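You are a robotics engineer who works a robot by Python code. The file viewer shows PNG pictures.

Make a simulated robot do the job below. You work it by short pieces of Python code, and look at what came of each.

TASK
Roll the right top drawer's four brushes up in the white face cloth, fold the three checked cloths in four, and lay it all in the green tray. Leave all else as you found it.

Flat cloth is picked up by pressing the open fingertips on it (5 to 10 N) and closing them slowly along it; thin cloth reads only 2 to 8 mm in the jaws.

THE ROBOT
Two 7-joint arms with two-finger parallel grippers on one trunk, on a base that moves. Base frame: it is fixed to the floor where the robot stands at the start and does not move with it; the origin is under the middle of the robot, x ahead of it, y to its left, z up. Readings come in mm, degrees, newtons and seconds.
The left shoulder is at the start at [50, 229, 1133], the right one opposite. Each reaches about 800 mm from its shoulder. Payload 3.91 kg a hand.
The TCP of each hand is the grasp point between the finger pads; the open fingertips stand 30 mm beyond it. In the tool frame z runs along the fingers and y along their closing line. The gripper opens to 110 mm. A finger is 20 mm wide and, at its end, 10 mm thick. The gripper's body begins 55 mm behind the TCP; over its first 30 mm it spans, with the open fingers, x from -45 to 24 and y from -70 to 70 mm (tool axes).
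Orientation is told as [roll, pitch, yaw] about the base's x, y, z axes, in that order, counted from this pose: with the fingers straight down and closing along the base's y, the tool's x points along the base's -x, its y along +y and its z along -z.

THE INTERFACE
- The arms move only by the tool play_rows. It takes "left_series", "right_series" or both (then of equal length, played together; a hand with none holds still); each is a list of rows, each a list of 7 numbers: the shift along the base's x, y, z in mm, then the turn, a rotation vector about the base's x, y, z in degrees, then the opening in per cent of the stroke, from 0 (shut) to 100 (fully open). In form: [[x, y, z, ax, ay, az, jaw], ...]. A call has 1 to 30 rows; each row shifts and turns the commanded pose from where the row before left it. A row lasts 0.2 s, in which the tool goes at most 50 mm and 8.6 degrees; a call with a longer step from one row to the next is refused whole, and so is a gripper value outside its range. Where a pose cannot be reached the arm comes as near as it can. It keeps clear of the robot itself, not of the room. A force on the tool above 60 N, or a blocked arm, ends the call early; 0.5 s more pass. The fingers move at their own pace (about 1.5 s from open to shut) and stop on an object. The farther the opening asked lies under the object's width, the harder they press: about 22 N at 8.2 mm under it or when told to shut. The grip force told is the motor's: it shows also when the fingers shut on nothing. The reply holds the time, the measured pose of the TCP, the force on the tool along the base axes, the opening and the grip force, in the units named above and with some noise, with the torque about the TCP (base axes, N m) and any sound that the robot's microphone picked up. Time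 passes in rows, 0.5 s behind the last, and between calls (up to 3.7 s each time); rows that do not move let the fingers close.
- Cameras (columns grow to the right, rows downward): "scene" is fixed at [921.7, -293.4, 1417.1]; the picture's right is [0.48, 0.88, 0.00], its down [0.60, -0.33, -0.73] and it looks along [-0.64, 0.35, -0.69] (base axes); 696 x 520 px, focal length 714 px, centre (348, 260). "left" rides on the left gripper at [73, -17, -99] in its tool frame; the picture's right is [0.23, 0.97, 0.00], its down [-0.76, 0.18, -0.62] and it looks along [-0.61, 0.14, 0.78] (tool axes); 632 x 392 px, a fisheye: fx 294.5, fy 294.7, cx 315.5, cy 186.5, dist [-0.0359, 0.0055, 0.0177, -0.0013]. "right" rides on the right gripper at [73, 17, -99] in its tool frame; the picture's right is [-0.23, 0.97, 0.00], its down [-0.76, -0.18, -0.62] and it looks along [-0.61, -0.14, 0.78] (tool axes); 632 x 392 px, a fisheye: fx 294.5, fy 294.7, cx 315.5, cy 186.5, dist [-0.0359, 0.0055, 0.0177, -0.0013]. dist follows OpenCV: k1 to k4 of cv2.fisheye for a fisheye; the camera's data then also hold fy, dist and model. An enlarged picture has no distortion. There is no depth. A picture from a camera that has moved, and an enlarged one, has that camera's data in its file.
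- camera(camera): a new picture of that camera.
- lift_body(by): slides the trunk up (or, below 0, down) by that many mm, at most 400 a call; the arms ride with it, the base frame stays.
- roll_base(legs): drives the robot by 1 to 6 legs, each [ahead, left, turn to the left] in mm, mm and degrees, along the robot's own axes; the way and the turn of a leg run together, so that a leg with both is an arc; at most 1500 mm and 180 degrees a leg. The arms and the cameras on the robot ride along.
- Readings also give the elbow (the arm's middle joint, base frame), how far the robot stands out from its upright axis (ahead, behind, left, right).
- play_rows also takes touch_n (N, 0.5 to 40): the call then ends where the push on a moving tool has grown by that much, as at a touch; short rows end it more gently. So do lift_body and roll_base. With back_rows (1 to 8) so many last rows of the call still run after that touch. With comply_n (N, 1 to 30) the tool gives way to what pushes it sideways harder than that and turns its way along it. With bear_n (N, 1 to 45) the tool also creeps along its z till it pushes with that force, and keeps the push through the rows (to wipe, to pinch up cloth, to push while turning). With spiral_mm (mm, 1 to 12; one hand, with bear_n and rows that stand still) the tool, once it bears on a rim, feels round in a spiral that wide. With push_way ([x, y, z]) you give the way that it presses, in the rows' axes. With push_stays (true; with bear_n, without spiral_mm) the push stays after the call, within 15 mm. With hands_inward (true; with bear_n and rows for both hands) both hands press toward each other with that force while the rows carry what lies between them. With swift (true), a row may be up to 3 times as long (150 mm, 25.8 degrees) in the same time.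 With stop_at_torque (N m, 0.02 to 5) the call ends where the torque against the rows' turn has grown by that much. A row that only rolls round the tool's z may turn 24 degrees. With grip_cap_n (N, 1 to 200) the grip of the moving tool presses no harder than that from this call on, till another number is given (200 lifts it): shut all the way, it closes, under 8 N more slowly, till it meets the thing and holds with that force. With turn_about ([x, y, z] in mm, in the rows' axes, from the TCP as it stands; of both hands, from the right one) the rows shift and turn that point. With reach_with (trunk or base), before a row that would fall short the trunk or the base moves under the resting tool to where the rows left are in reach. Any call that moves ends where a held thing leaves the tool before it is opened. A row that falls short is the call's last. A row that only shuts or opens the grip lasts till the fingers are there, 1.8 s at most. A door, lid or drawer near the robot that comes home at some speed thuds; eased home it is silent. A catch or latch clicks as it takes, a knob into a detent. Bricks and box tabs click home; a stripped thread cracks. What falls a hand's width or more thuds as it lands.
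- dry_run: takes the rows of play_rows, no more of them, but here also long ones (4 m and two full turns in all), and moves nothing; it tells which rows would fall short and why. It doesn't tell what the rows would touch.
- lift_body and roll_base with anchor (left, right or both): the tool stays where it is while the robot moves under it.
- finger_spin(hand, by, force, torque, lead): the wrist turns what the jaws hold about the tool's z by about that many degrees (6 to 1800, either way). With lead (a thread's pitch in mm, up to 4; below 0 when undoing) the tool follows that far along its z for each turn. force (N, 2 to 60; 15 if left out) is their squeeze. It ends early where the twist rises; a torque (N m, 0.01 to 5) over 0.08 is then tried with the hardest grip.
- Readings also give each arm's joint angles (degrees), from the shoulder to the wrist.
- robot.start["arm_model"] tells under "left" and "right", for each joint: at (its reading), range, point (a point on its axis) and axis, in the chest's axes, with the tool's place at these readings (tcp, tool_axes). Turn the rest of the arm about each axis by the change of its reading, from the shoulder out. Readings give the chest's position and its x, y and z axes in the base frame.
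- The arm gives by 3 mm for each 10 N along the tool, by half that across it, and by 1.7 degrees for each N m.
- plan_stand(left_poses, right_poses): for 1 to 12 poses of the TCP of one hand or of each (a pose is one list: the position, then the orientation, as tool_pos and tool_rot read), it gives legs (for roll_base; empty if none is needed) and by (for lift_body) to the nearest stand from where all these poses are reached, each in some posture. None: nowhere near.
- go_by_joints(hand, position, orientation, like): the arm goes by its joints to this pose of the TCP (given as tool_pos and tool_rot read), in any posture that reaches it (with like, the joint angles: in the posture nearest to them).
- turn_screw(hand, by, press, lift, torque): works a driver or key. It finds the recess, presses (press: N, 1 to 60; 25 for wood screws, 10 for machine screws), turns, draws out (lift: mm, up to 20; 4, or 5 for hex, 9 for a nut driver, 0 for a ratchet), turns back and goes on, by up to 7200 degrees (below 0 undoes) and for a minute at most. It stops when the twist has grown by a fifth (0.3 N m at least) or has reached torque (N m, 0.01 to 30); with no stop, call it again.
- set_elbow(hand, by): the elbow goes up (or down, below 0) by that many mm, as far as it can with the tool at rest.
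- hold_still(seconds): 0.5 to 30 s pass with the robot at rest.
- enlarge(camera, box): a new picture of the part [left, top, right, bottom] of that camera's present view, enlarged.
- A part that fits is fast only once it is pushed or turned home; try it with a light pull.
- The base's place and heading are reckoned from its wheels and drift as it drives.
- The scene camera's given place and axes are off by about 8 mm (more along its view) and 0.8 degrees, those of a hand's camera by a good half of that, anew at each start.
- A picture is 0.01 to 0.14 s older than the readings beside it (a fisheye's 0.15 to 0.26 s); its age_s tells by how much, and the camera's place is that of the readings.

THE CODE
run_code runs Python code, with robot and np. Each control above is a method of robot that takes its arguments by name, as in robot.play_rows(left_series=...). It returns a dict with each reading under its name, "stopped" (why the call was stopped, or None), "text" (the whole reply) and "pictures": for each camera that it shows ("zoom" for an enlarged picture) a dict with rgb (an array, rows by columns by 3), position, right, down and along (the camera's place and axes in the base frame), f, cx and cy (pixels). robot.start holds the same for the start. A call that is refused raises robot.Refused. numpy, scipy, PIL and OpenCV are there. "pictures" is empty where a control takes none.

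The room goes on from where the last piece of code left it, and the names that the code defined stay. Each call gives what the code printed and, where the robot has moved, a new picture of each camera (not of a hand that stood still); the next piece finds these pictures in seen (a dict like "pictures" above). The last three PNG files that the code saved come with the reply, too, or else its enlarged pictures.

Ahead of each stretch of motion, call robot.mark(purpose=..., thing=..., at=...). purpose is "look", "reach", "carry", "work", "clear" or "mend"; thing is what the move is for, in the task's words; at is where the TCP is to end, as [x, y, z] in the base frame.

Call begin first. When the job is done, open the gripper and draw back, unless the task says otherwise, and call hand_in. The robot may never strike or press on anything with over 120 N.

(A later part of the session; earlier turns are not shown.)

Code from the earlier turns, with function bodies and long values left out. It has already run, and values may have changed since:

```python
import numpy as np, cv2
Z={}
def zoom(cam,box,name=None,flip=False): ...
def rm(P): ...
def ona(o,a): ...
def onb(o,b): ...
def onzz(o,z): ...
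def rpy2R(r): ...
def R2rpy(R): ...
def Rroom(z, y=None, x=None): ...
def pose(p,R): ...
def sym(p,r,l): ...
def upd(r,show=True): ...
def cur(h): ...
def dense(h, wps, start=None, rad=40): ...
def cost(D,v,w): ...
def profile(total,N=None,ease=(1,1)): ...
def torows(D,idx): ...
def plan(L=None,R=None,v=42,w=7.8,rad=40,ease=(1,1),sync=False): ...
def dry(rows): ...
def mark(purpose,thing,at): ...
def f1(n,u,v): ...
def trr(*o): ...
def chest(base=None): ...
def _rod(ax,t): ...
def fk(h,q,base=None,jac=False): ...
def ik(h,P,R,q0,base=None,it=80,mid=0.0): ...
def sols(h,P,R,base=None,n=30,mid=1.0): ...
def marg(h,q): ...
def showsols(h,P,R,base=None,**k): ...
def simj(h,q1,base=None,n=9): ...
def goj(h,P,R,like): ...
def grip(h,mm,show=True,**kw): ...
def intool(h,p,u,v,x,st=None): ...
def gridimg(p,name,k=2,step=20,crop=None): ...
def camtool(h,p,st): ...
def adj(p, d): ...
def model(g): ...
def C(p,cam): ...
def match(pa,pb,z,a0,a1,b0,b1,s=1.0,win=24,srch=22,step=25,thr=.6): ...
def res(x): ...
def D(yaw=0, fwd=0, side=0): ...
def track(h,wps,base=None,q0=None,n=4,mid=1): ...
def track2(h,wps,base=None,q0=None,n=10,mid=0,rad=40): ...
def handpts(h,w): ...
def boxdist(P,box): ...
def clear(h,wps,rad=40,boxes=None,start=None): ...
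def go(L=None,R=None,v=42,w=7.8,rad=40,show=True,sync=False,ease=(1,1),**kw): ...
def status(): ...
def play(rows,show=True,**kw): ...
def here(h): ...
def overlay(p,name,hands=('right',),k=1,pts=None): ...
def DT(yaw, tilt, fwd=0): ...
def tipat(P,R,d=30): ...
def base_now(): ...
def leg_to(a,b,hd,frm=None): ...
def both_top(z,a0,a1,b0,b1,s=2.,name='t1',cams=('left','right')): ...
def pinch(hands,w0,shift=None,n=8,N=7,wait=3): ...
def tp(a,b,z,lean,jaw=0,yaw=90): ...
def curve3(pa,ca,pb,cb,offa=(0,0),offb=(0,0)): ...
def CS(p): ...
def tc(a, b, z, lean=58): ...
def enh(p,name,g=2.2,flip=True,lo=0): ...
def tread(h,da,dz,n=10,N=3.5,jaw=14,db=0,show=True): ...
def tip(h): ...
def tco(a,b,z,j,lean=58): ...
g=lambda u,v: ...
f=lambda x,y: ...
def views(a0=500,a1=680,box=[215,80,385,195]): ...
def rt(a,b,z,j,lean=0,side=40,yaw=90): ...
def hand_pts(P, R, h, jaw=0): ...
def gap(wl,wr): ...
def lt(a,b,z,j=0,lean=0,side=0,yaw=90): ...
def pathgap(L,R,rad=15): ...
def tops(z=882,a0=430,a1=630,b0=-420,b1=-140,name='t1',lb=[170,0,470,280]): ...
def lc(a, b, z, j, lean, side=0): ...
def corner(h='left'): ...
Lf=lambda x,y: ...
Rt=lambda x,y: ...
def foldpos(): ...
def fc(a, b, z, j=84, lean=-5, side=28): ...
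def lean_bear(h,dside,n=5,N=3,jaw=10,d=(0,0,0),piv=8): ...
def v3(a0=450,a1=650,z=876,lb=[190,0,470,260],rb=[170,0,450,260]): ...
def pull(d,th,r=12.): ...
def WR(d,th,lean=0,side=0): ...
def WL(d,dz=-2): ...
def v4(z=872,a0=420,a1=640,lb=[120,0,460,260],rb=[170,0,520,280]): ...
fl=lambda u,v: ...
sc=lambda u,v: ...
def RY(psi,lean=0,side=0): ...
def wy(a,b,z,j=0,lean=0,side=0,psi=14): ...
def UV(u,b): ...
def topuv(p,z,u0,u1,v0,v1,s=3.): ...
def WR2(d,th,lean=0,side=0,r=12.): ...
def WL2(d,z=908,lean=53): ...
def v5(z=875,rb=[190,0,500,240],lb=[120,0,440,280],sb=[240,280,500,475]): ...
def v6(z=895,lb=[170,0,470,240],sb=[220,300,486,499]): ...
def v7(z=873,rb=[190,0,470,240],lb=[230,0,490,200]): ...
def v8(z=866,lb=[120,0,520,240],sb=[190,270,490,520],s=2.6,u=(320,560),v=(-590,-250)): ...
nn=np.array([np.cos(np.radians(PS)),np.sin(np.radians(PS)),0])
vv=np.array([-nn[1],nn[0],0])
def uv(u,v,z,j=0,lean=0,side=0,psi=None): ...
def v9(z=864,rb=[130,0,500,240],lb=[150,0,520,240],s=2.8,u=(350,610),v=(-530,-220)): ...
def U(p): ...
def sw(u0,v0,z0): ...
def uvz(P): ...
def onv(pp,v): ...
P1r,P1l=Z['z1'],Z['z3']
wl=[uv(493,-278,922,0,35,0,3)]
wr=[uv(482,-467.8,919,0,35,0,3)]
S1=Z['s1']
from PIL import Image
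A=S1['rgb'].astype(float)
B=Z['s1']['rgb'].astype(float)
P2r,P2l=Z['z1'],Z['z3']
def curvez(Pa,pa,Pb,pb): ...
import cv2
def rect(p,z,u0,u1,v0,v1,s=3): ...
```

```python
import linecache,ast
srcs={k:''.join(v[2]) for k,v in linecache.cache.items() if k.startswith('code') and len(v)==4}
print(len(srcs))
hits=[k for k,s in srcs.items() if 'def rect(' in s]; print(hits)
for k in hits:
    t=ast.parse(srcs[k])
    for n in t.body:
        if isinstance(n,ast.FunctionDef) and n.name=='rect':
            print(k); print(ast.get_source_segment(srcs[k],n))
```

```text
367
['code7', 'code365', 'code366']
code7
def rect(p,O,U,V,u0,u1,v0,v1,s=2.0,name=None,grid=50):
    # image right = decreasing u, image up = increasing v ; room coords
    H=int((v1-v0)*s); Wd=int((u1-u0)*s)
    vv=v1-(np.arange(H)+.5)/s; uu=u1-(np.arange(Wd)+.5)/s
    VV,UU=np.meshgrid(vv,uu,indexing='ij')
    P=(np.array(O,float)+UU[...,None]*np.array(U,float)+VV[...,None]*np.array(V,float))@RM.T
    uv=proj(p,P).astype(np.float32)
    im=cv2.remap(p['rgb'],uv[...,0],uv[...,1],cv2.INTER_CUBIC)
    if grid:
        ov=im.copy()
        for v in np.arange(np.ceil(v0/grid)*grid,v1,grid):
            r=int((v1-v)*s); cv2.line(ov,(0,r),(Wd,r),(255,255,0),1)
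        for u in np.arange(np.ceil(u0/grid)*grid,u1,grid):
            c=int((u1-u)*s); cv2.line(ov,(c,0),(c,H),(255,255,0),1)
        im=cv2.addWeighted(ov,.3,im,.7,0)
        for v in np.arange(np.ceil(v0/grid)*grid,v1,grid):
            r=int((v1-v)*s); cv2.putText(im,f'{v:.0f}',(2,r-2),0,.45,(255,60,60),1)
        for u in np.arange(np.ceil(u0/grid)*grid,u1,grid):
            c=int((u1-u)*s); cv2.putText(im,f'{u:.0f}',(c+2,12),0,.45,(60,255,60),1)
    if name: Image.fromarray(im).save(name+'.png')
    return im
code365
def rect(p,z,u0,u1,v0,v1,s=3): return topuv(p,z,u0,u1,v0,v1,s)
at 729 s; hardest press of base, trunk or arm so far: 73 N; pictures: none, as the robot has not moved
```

```python
def getdef(name):
    out=[]
    for k in sorted(srcs,key=lambda k:int(k[4:])):
        try: t=ast.parse(srcs[k])
        except: continue
        for n in t.body:
            if isinstance(n,ast.FunctionDef) and n.name==name: out.append(ast.get_source_segment(srcs[k],n))
    return out
exec(getdef('rect')[0])
print([ (n,len(getdef(n))) for n in ['uvz','onv','curvez']])
for Pa,Pb,bx in ((P1r,P2r,(400,500,-560,-505)),(P1l,P2l,(395,425,-320,-220))):
    a=rect(Pa,(0,0,859),tuple(vv),tuple(nn),bx[2],bx[3],bx[0],bx[1],3,None,0).astype(np.float32).mean(2)
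    b=rect(Pb,(0,0,859),tuple(vv),tuple(nn),bx[2],bx[3],bx[0],bx[1],3,None,0).astype(np.float32).mean(2)
    print(a.shape, cv2.phaseCorrelate(a,b))
for n in ['pinch','tread','uv','RY','go','plan','play','grip']: print(getdef(n)[-1]); print()
```

```text
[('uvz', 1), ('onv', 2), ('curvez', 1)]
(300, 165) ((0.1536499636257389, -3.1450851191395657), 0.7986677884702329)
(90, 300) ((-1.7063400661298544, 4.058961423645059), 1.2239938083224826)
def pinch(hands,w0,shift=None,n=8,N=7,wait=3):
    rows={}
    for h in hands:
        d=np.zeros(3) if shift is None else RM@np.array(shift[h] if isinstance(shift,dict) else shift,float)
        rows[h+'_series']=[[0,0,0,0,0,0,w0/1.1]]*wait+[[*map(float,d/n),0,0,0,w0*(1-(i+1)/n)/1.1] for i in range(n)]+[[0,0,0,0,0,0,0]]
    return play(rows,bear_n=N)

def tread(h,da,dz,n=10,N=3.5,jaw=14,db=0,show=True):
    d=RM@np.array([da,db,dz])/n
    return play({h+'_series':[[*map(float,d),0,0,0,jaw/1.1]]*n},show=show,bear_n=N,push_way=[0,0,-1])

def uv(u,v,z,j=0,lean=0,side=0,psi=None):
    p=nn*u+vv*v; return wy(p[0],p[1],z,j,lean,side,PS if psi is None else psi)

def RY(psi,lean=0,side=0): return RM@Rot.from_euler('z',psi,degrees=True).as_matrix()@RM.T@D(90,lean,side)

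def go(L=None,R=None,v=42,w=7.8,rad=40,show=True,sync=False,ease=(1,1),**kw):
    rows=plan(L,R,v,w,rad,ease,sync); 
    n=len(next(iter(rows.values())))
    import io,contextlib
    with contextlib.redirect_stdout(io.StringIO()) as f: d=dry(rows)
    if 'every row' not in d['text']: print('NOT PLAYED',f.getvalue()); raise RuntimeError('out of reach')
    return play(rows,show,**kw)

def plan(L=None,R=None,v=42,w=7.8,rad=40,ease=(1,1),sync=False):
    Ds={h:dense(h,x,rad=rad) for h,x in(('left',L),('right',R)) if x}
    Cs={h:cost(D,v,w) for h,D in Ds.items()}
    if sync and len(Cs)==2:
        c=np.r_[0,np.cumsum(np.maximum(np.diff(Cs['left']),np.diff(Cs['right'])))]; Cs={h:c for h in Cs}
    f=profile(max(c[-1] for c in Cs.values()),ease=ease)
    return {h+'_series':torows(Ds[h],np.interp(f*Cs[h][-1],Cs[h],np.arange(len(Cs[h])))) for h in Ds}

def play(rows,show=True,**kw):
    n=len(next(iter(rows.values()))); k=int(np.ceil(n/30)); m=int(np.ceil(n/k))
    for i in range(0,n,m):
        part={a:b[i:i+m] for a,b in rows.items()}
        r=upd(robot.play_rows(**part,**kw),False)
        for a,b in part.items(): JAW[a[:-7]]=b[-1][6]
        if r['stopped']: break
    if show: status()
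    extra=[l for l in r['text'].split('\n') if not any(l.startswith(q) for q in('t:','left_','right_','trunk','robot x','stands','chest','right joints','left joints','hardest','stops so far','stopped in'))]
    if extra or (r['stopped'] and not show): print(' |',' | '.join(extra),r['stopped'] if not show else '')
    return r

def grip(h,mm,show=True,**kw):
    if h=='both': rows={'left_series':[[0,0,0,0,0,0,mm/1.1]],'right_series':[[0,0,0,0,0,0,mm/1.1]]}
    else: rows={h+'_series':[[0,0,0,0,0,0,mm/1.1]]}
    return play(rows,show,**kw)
at 729 s; hardest press of base, trunk or arm so far: 73 N; pictures: none, as the robot has not moved
```

```python
wl=[uv(483,-277.5,928,0,35,0,3)]
wr=[uv(472,-467,925,0,35,0,3)]
r=go(L=wl,R=wr,v=4,w=6,rad=12,sync=True)
v9(882,u=(390,560),s=3.4,v=(-510,-220))
```

```text
t=730.0
 left: [ 498.4 -212.2  952.1] z[ 0.57  0.03 -0.82] y[-0.82 -0.04 -0.57] F[-0.8 -0.8  0.3] w=3.7 g=16.4 q=[112, 7, -130, 117, -123, 63, 35] elb=[ 406.    6. 1307.]
 right: [ 512.1 -402.   949.5] z[ 0.57  0.03 -0.82] y[-0.82 -0.04 -0.57] F[ 0.7  1.1 -0.3] w=4.9 g=3.4 q=[103, 41, -126, 126, 42, -63, 10] elb=[ 356. -668. 1246.]
 chest [  65. -248. 1203.] hd 0.1
left u,v,z 483.6 -276.8 927.5
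right u,v,z 472.3 -466.8 924.9
at 730 s; hardest press of base, trunk or arm so far: 73 N; pictures: scene, right, left, z1.png, z3.png, t1.png
```

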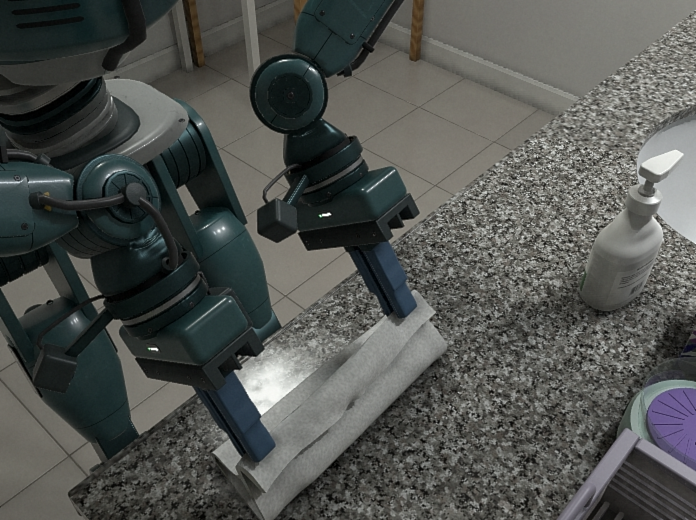

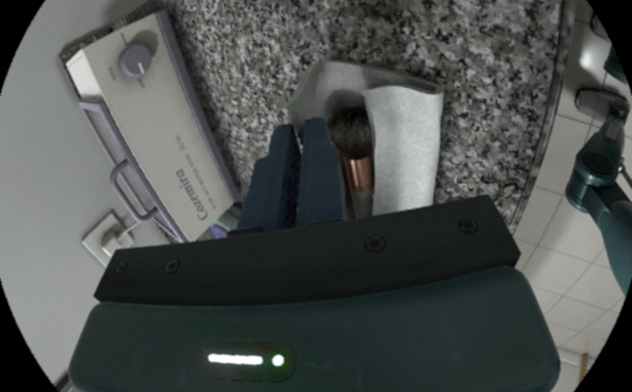

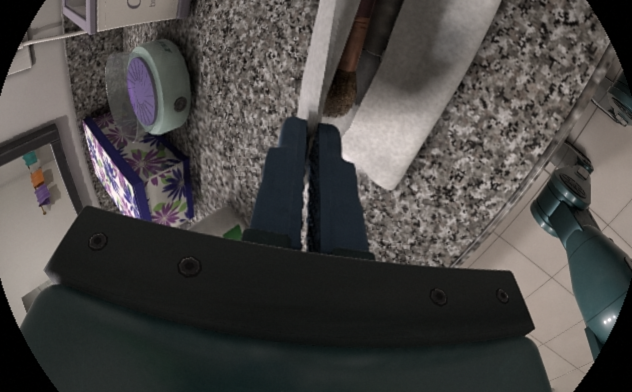

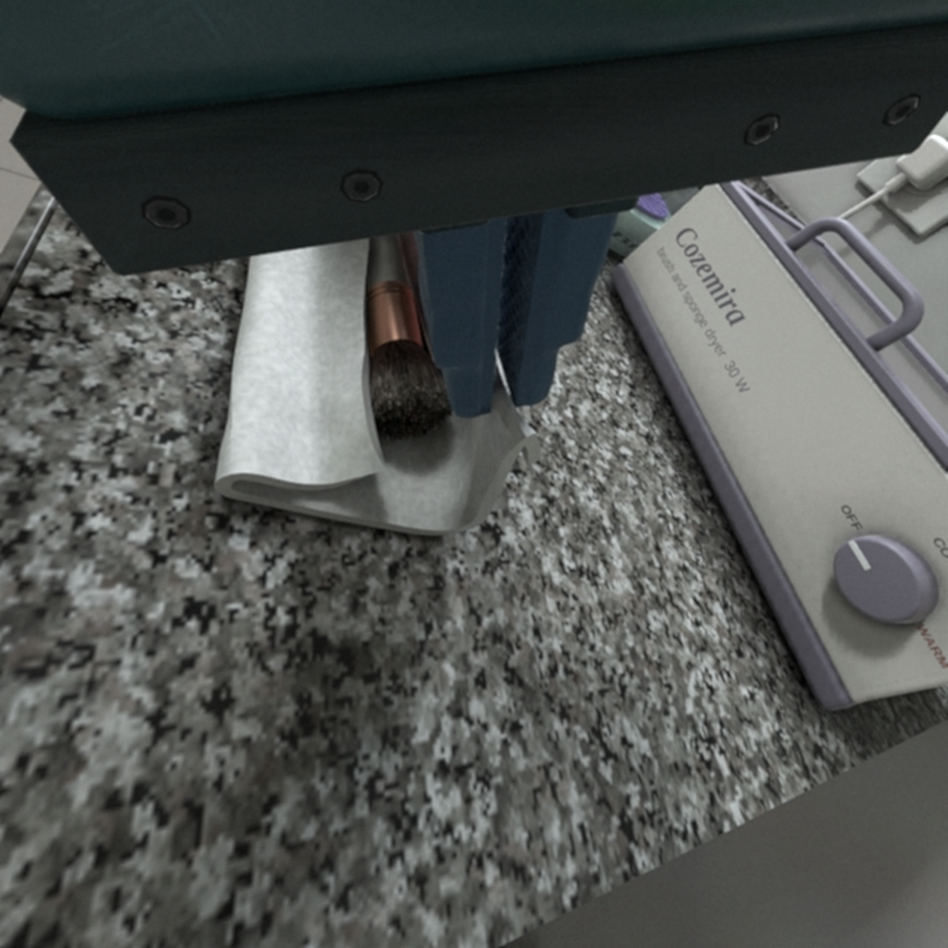

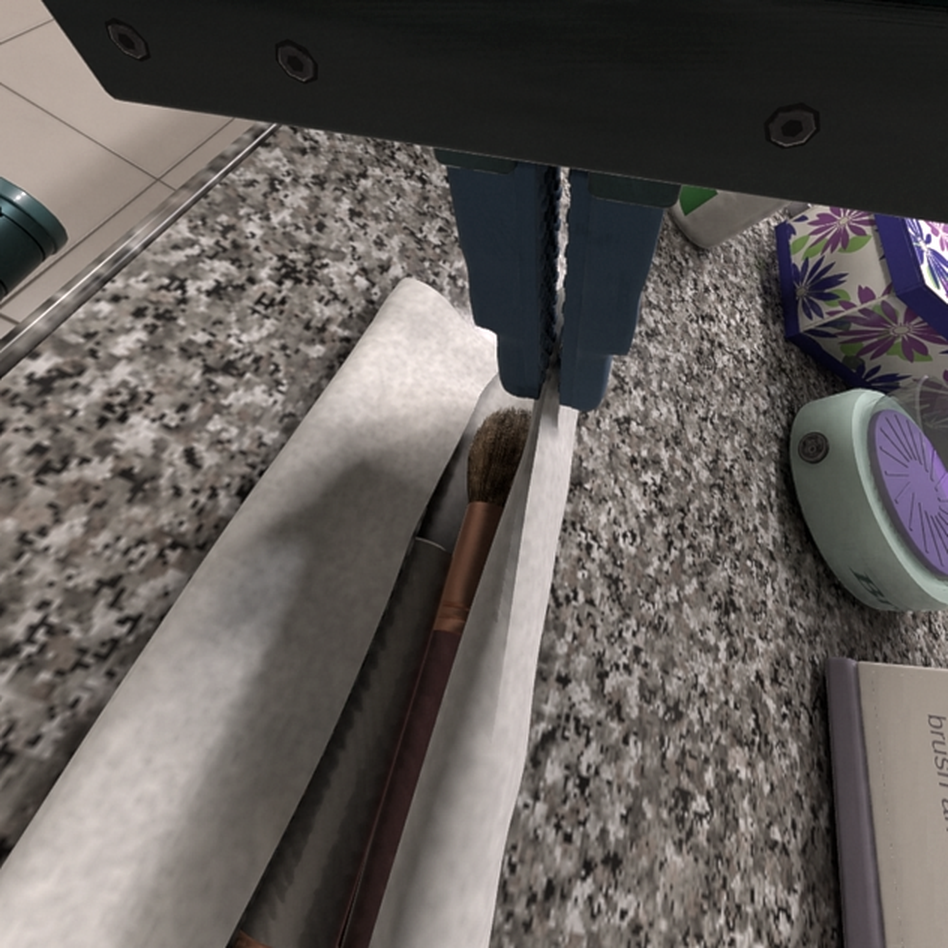

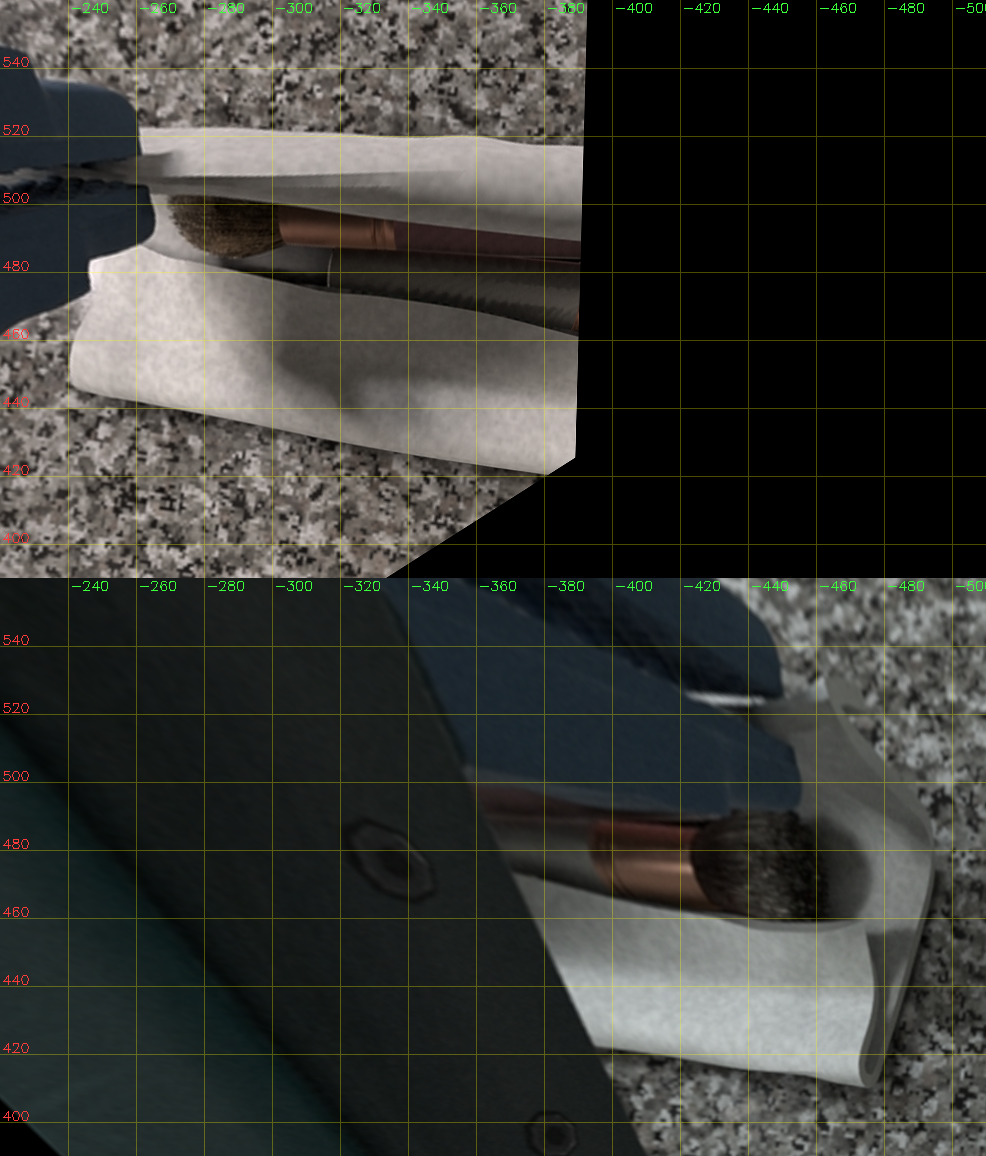

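```python
def jawpos(h,dl,th):
    uc,zc,R,K={'left':(499,872,12,580),'right':(473,877,16,549)}[h]
    uc-=dl; t=np.radians(th); L=K-uc-R*t
    return uc+R*np.sin(t)+L*np.cos(t), zc-R*np.cos(t)+L*np.sin(t)
def jw(h,dl,th,lean=35):
    u,z=jawpos(h,dl,th); v={'left':-276.8+0.06*(483.6-u),'right':-466.8+0.06*(472-u)}[h]
    return uv(u,v,z,0,lean,0,3)
for h in('left','right'): print(h,[np.round(jawpos(h,*x),1) for x in((0,115),(5,128),(10,140),(20,150),(34,155),(34,200))])
wl=[jw('left',5,130),jw('left',10,140)]; wr=[jw('right',5,126),jw('right',10,140)]
mark('work','face cloth: roll the far edge over the brushes',jw('right',34,155)[0])
r=go(L=wl,R=wr,v=6,w=6,rad=12,sync=True)
v9(878,u=(360,530),s=3.4,v=(-510,-220))
```

```text
left [array([485.8, 928.7]), array([467., 926.]), array([449.5, 920.8]), array([424.7, 917.2]), array([395.3, 917.8]), array([392.2, 858.3])]
right [array([469. , 923.5]), array([452.7, 922.5]), array([437.4, 919.4]), array([414.1, 917.9]), array([385.3, 919.7]), array([382.6, 873.5])]
t=732.0
 left: [ 463.8 -215.   945.3] z[ 0.57  0.03 -0.82] y[-0.82 -0.04 -0.57] F[-0.8 -1.2  0.4] w=3.7 g=16.7 q=[111, 6, -129, 122, -125, 67, 41] elb=[ 409.   -3. 1301.]
 right: [ 477.3 -404.7  944.6] z[ 0.57  0.03 -0.82] y[-0.82 -0.05 -0.57] F[ 0.5  1.2 -0.3] w=4.9 g=2.9 q=[101, 43, -126, 133, 38, -67, 13] elb=[ 350. -678. 1238.]
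 chest [  65. -248. 1203.] hd 0.1
left u,v,z 448.9 -274.9 920.7
right u,v,z 437.5 -464.8 920.0
at 732 s; hardest press of base, trunk or arm so far: 73 N; pictures: scene, right, left, z1.png, z3.png, t1.png
```

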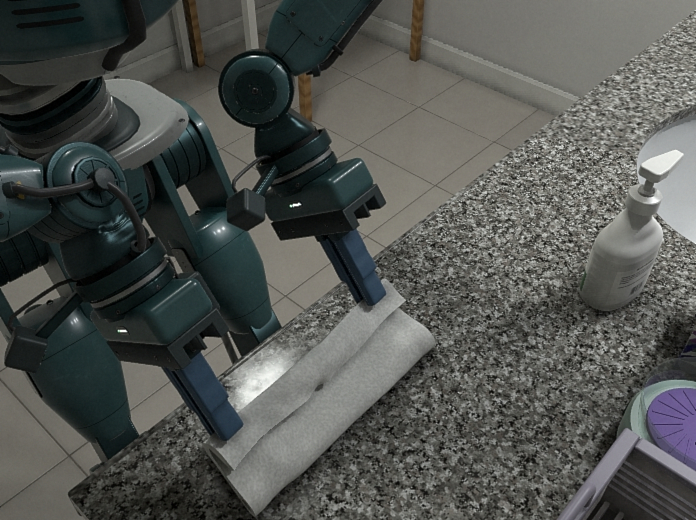

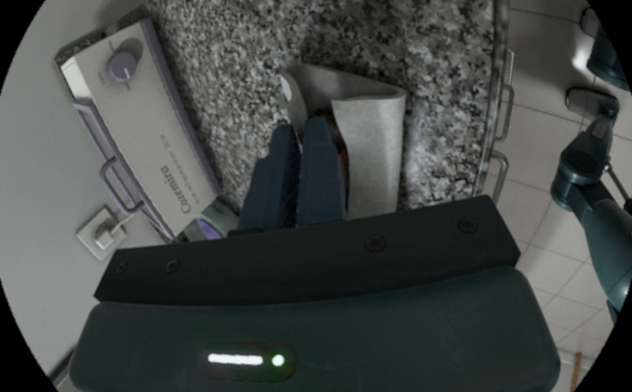

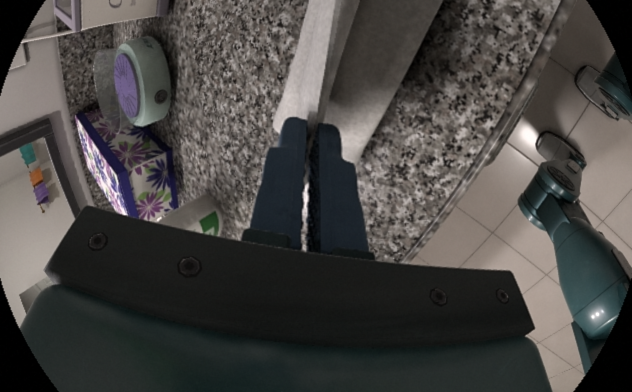

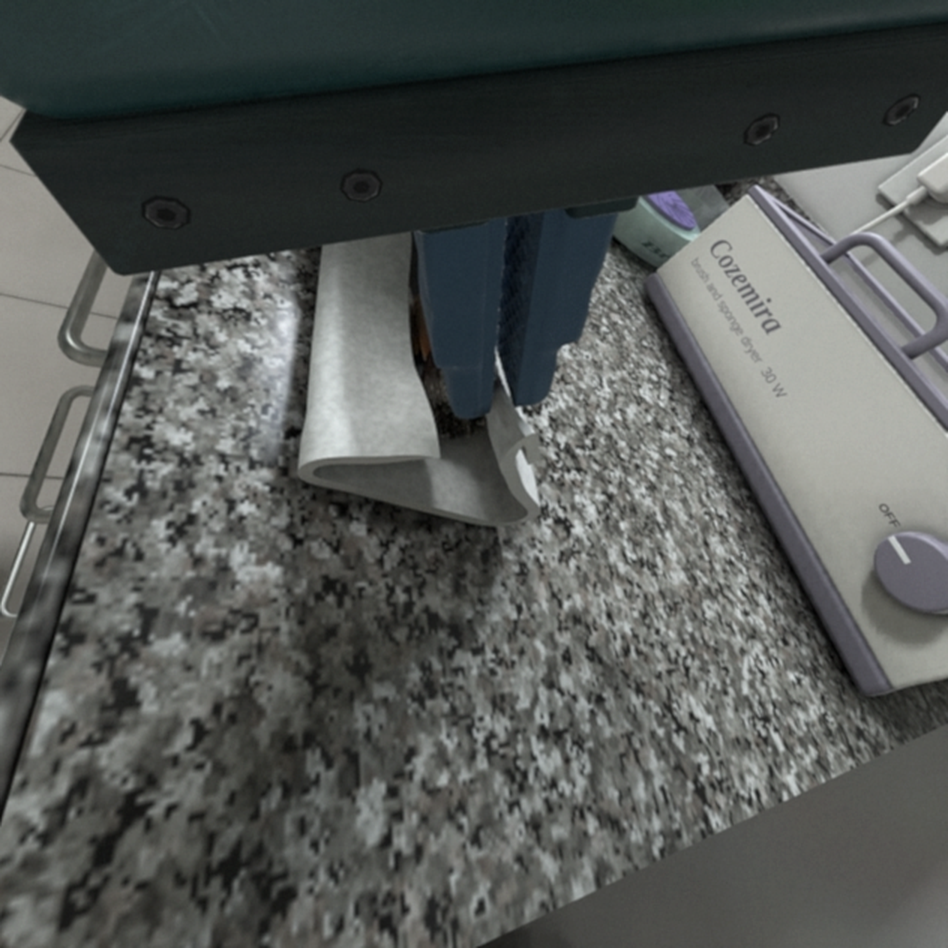

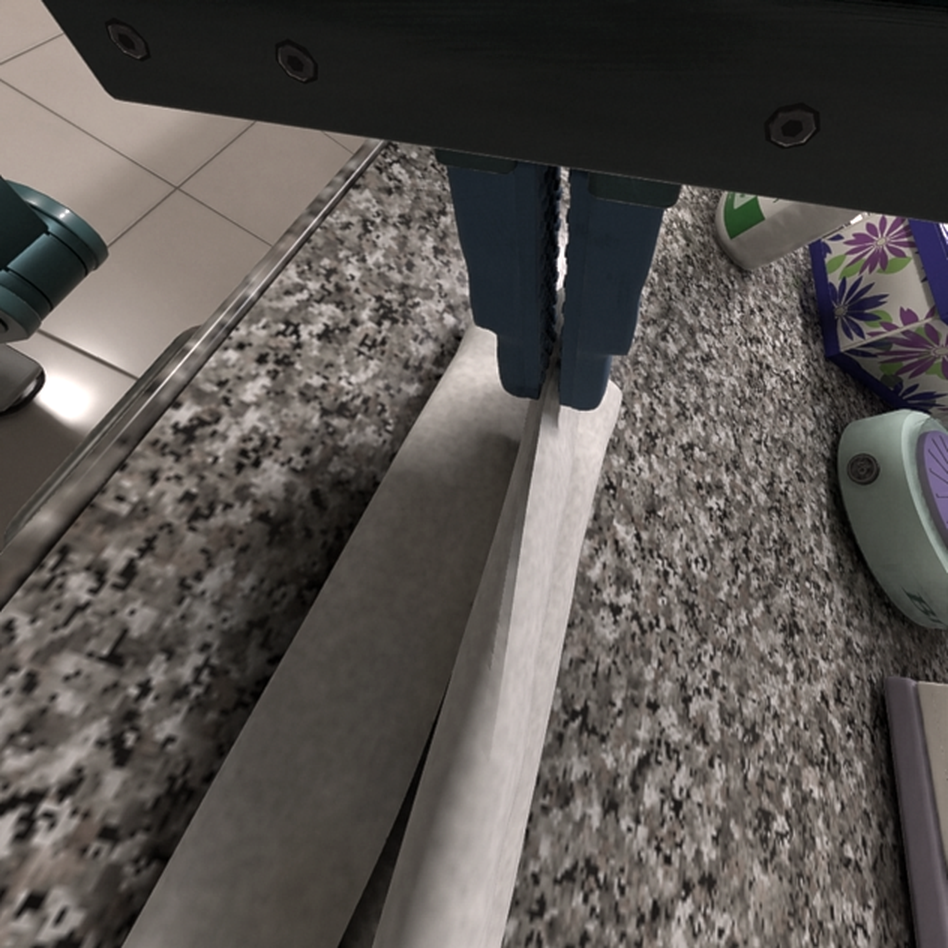

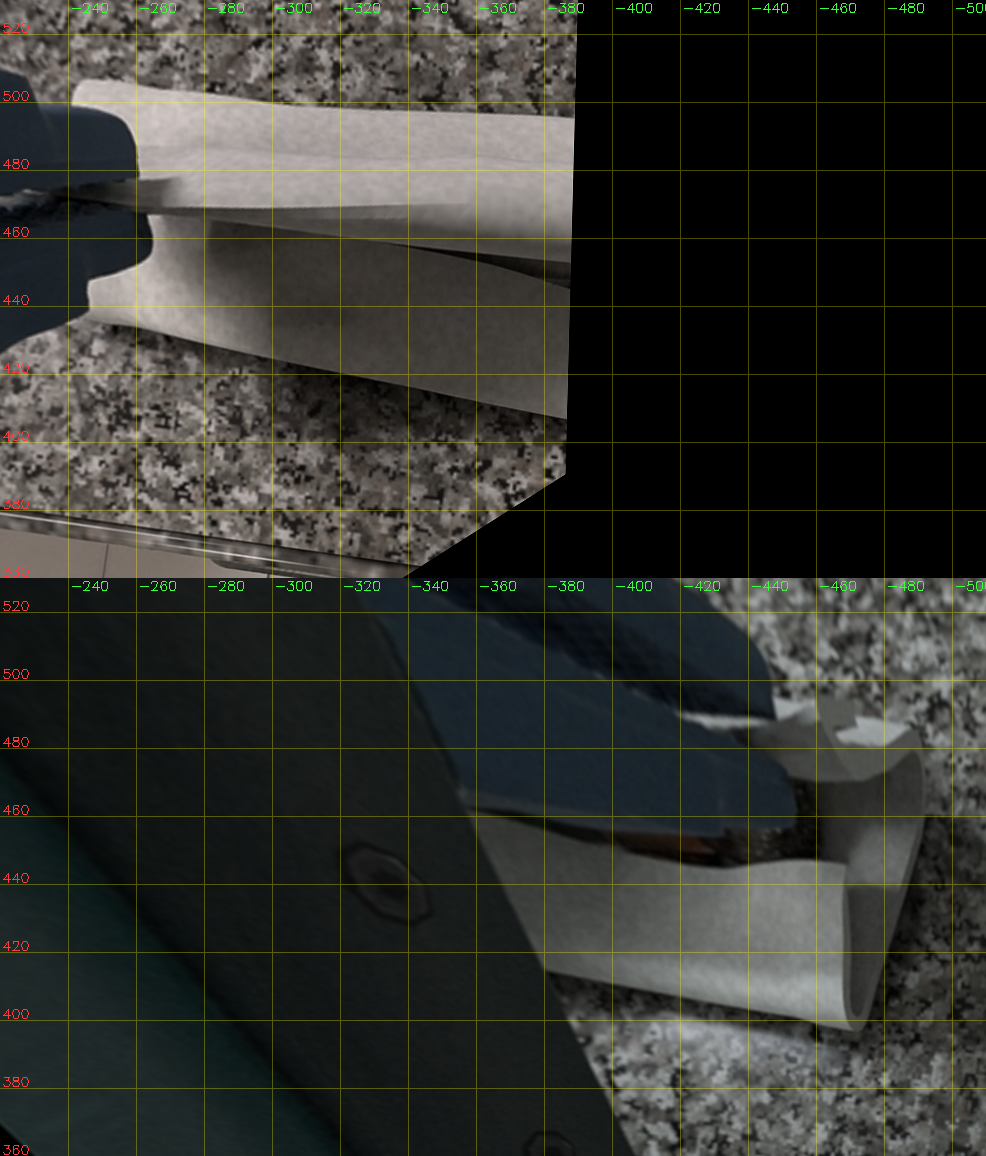

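```python
P3r,P3l=Z['z1'],Z['z3']
zoom('scene',[190,280,470,520],'s1')
zoom('scene',[180,415,300,520],'s2')
zoom('right',[260,40,430,200],'z2'); enh(Z['z2'],'z2',0.8,True)
```

```text
at 732 s; hardest press of base, trunk or arm so far: 73 N; pictures: s1.png, s2.png, z2.png
```

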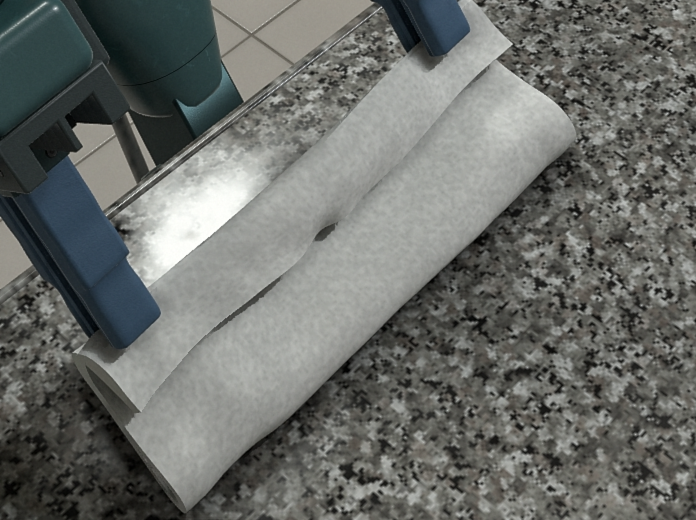

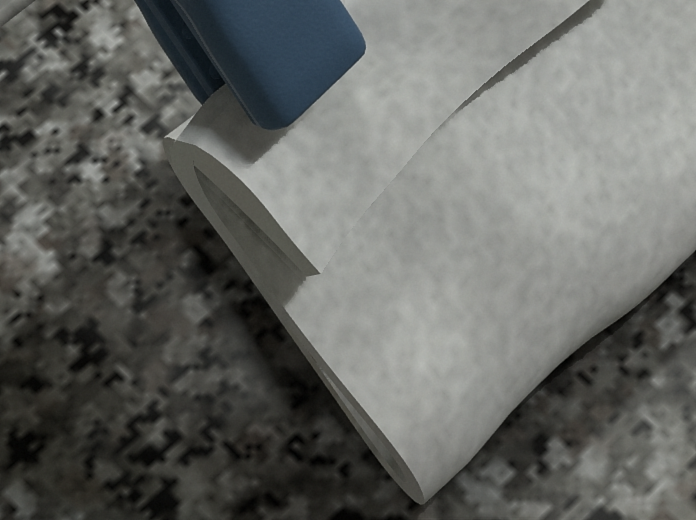

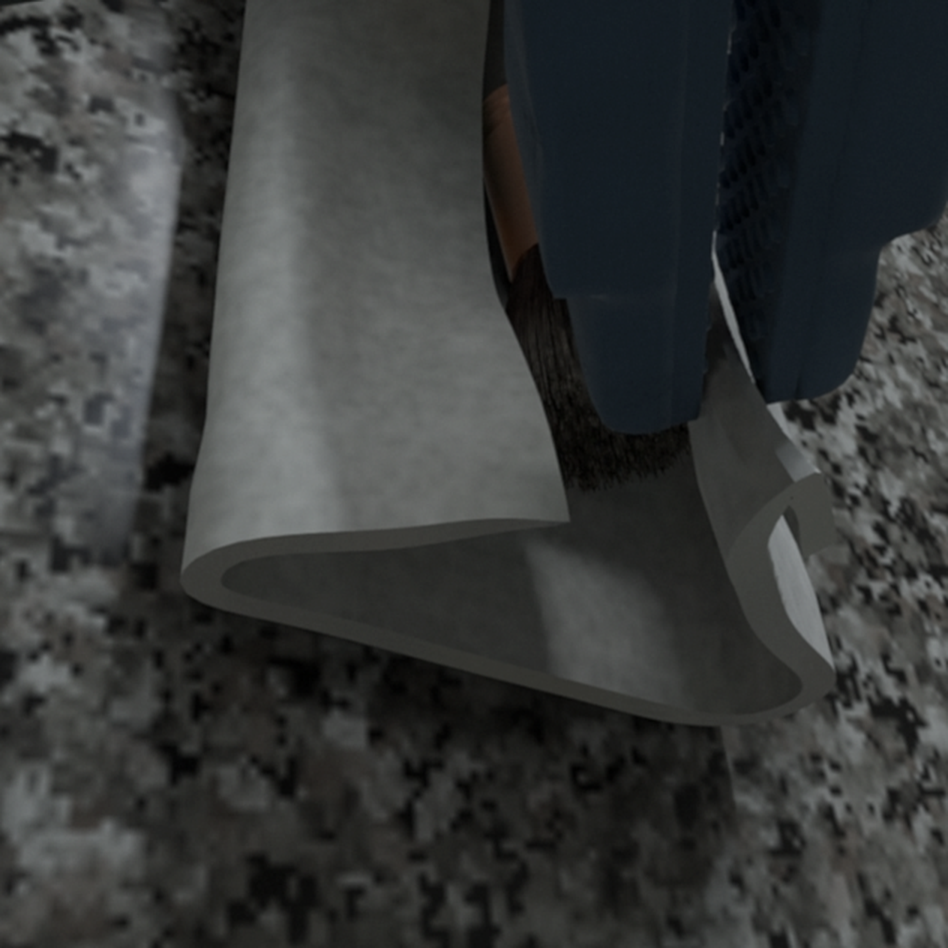

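```python
print('bottom'); 
for p in [(215,610),(300,632),(450,668),(600,703),(700,724),(760,724)]: print(uvz(onzz((Z['z2'],*fl(*p)),860)).round(1))
for p in [(181,580),(260,535),(400,527),(568,521)]:
    print(p,[onv((Z['z2'],*fl(*p)),v).round(0).tolist() for v in (-464,-468,-472,-476)])
print('earlier bottom')
for p in [(215,490),(290,507),(380,523),(440,528)]: print(uvz(onzz((P2r,*fl(*p)),860)).round(1))
```

```text
bottom
[ 413.5 -471.2  860. ]
[ 423.6 -474.5  860. ]
[ 442.6 -480.6  860. ]
[ 463.6 -487.   860. ]
[ 479.  -491.4  860. ]
[ 489.5 -492.6  860. ]
(181, 580) [[413.0, -464.0, 852.0], [409.0, -468.0, 861.0], [405.0, -472.0, 871.0], [401.0, -476.0, 881.0]]
(260, 535) [[418.0, -464.0, 864.0], [414.0, -468.0, 873.0], [410.0, -472.0, 882.0], [405.0, -476.0, 891.0]]
(400, 527) [[437.0, -464.0, 864.0], [431.0, -468.0, 873.0], [426.0, -472.0, 882.0], [420.0, -476.0, 891.0]]
(568, 521) [[463.0, -464.0, 864.0], [456.0, -468.0, 873.0], [449.0, -472.0, 882.0], [442.0, -476.0, 891.0]]
earlier bottom
[ 430.7 -474.3  860. ]
[ 451.  -480.8  860. ]
[ 479.  -488.5  860. ]
[ 501.1 -492.5  860. ]
at 732 s; hardest press of base, trunk or arm so far: 73 N; pictures: none, as the robot has not moved
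```

```python
wl=[uv(446,-274.5,934,0,35,0,3)]; wr=[uv(434,-464.3,933,0,35,0,3)]
r=go(L=wl,R=wr,v=5,w=6,rad=12,sync=True)
v9(878,u=(360,530),s=3.4,v=(-510,-220))
zoom('right',[260,40,430,200],'z2'); enh(Z['z2'],'z2',0.8,True)
```

```text
t=733.8
 left: [ 461.4 -214.8  958.7] z[ 0.57  0.03 -0.82] y[-0.82 -0.04 -0.57] F[-0.7 -1.1  0.3] w=3.7 g=17.0 q=[113, 6, -128, 123, -123, 67, 41] elb=[ 405.   -1. 1313.]
 right: [ 473.5 -404.2  957.1] z[ 0.57  0.03 -0.82] y[-0.82 -0.04 -0.57] F[ 0.5  1.  -0.3] w=4.9 g=2.3 q=[103, 44, -125, 134, 40, -68, 13] elb=[ 347. -679. 1244.]
 chest [  65. -248. 1204.] hd 0.1
left u,v,z 446.6 -274.5 934.1
right u,v,z 433.8 -464.0 932.5
at 735 s; hardest press of base, trunk or arm so far: 73 N; pictures: scene, right, left, z3.png, t1.png, z2.png
```

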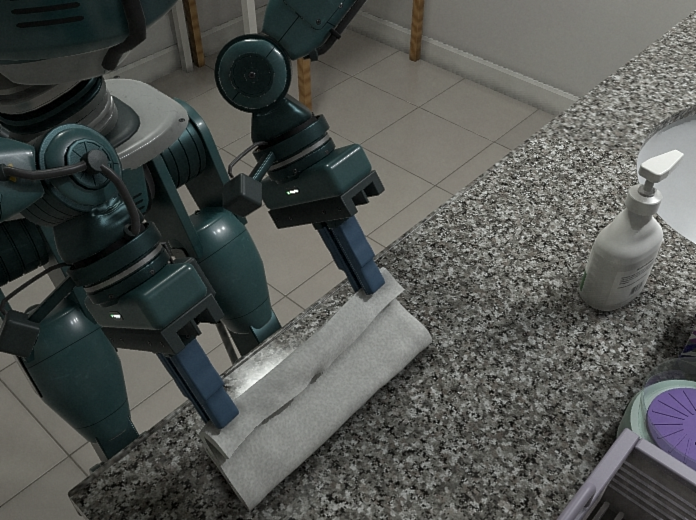

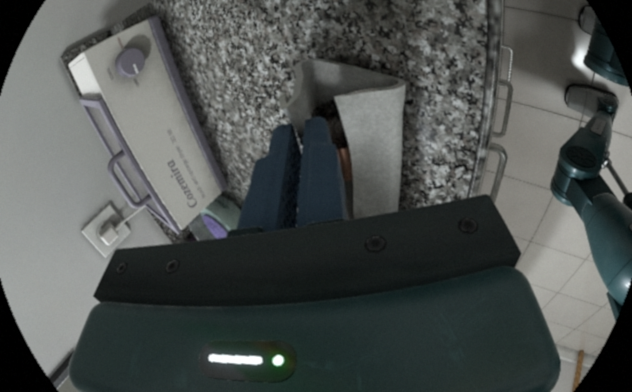

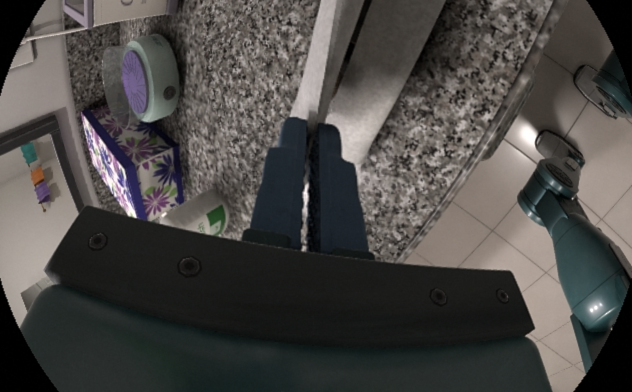

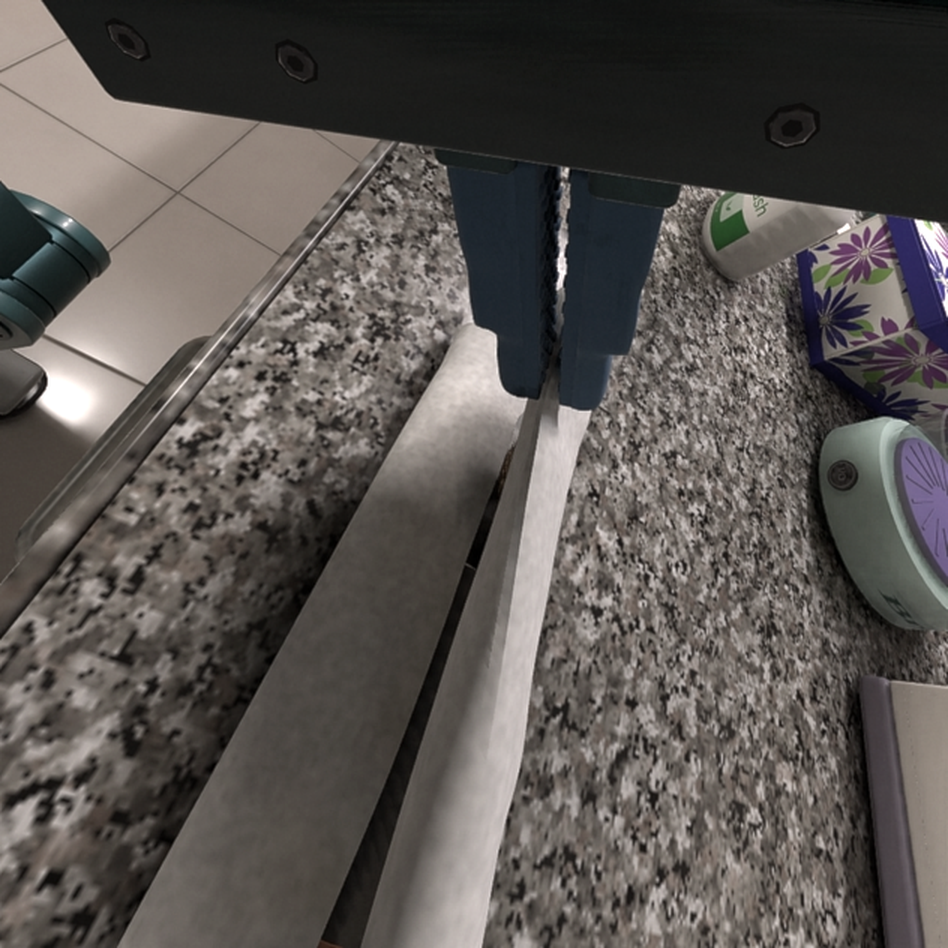

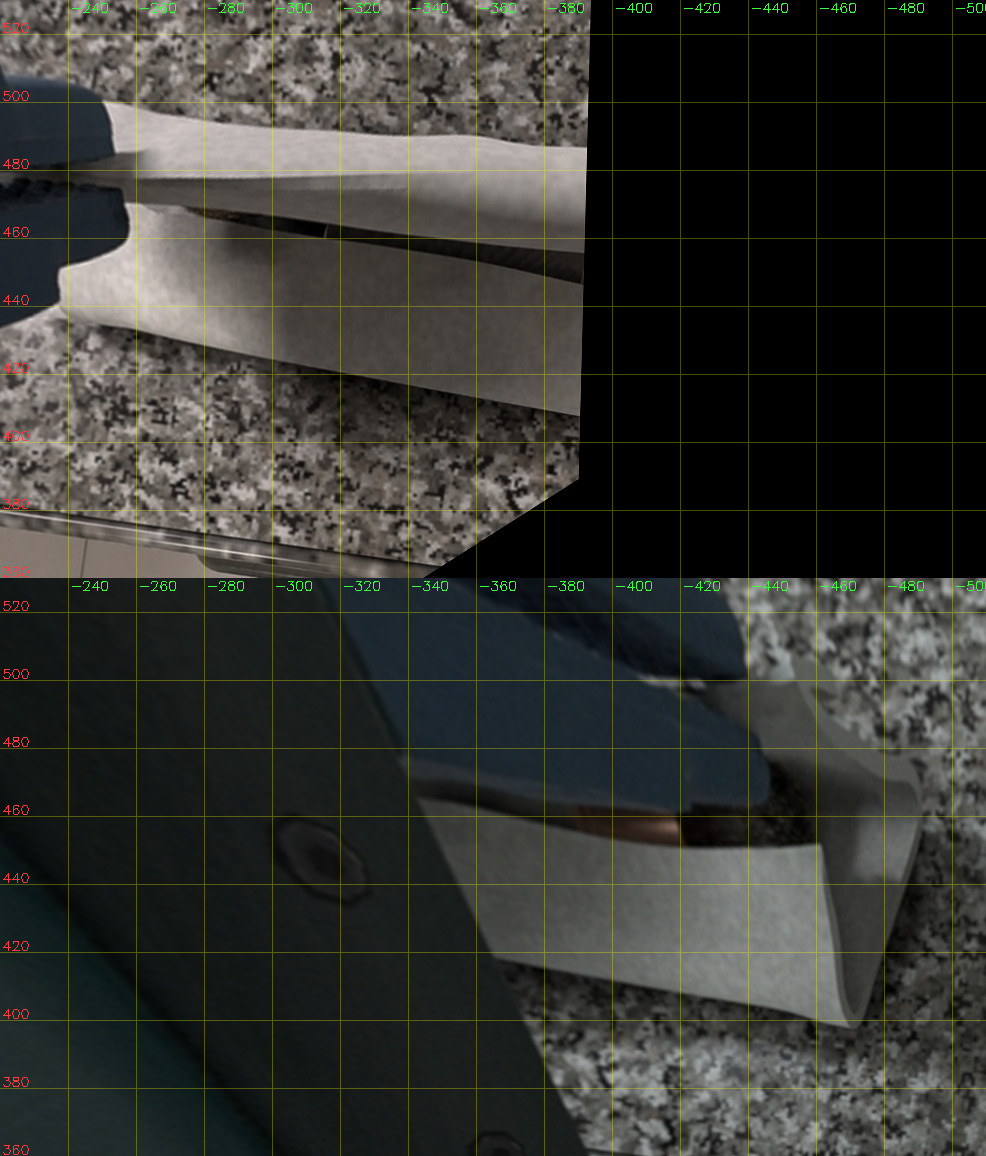

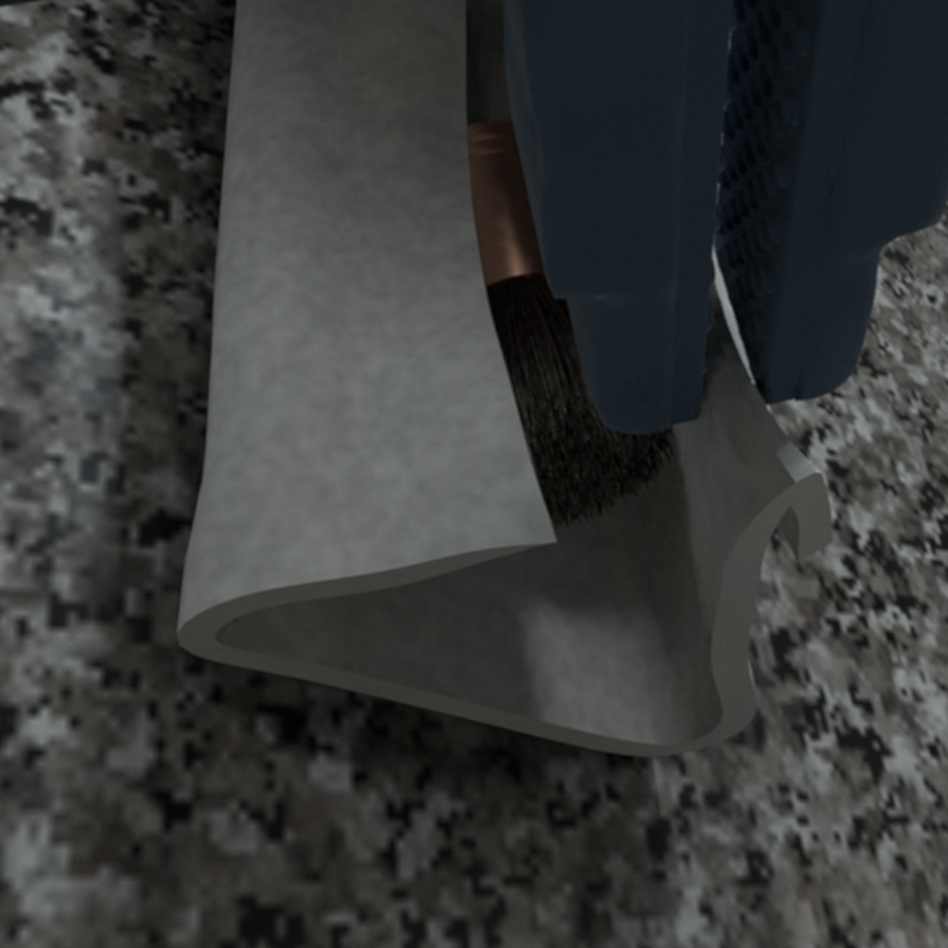

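```python
wl=[uv(443,-274,947,0,35,0,3)]; wr=[uv(430,-463.7,945,0,35,0,3)]
r=go(L=wl,R=wr,v=5,w=6,rad=12,sync=True)
v9(878,u=(360,530),s=3.4,v=(-510,-220))
zoom('right',[260,40,430,200],'z2'); enh(Z['z2'],'z2',0.8,True)
```

```text
t=736.1
 left: [ 457.3 -214.8  971.6] z[ 0.57  0.02 -0.82] y[-0.82 -0.05 -0.57] F[-1.1 -1.   0.2] w=3.7 g=16.7 q=[115, 7, -127, 125, -122, 68, 41] elb=[ 401.    3. 1322.]
 right: [ 469.5 -404.2  969.4] z[ 0.57  0.03 -0.82] y[-0.82 -0.04 -0.57] F[ 0.4  1.2 -0.3] w=4.9 g=2.3 q=[106, 44, -126, 136, 42, -68, 13] elb=[ 343. -682. 1255.]
 chest [  65. -248. 1204.] hd 0.1
left u,v,z 442.5 -274.2 947.1
right u,v,z 429.8 -463.2 944.8
at 737 s; hardest press of base, trunk or arm so far: 73 N; pictures: scene, right, left, z3.png, t1.png, z2.png
```

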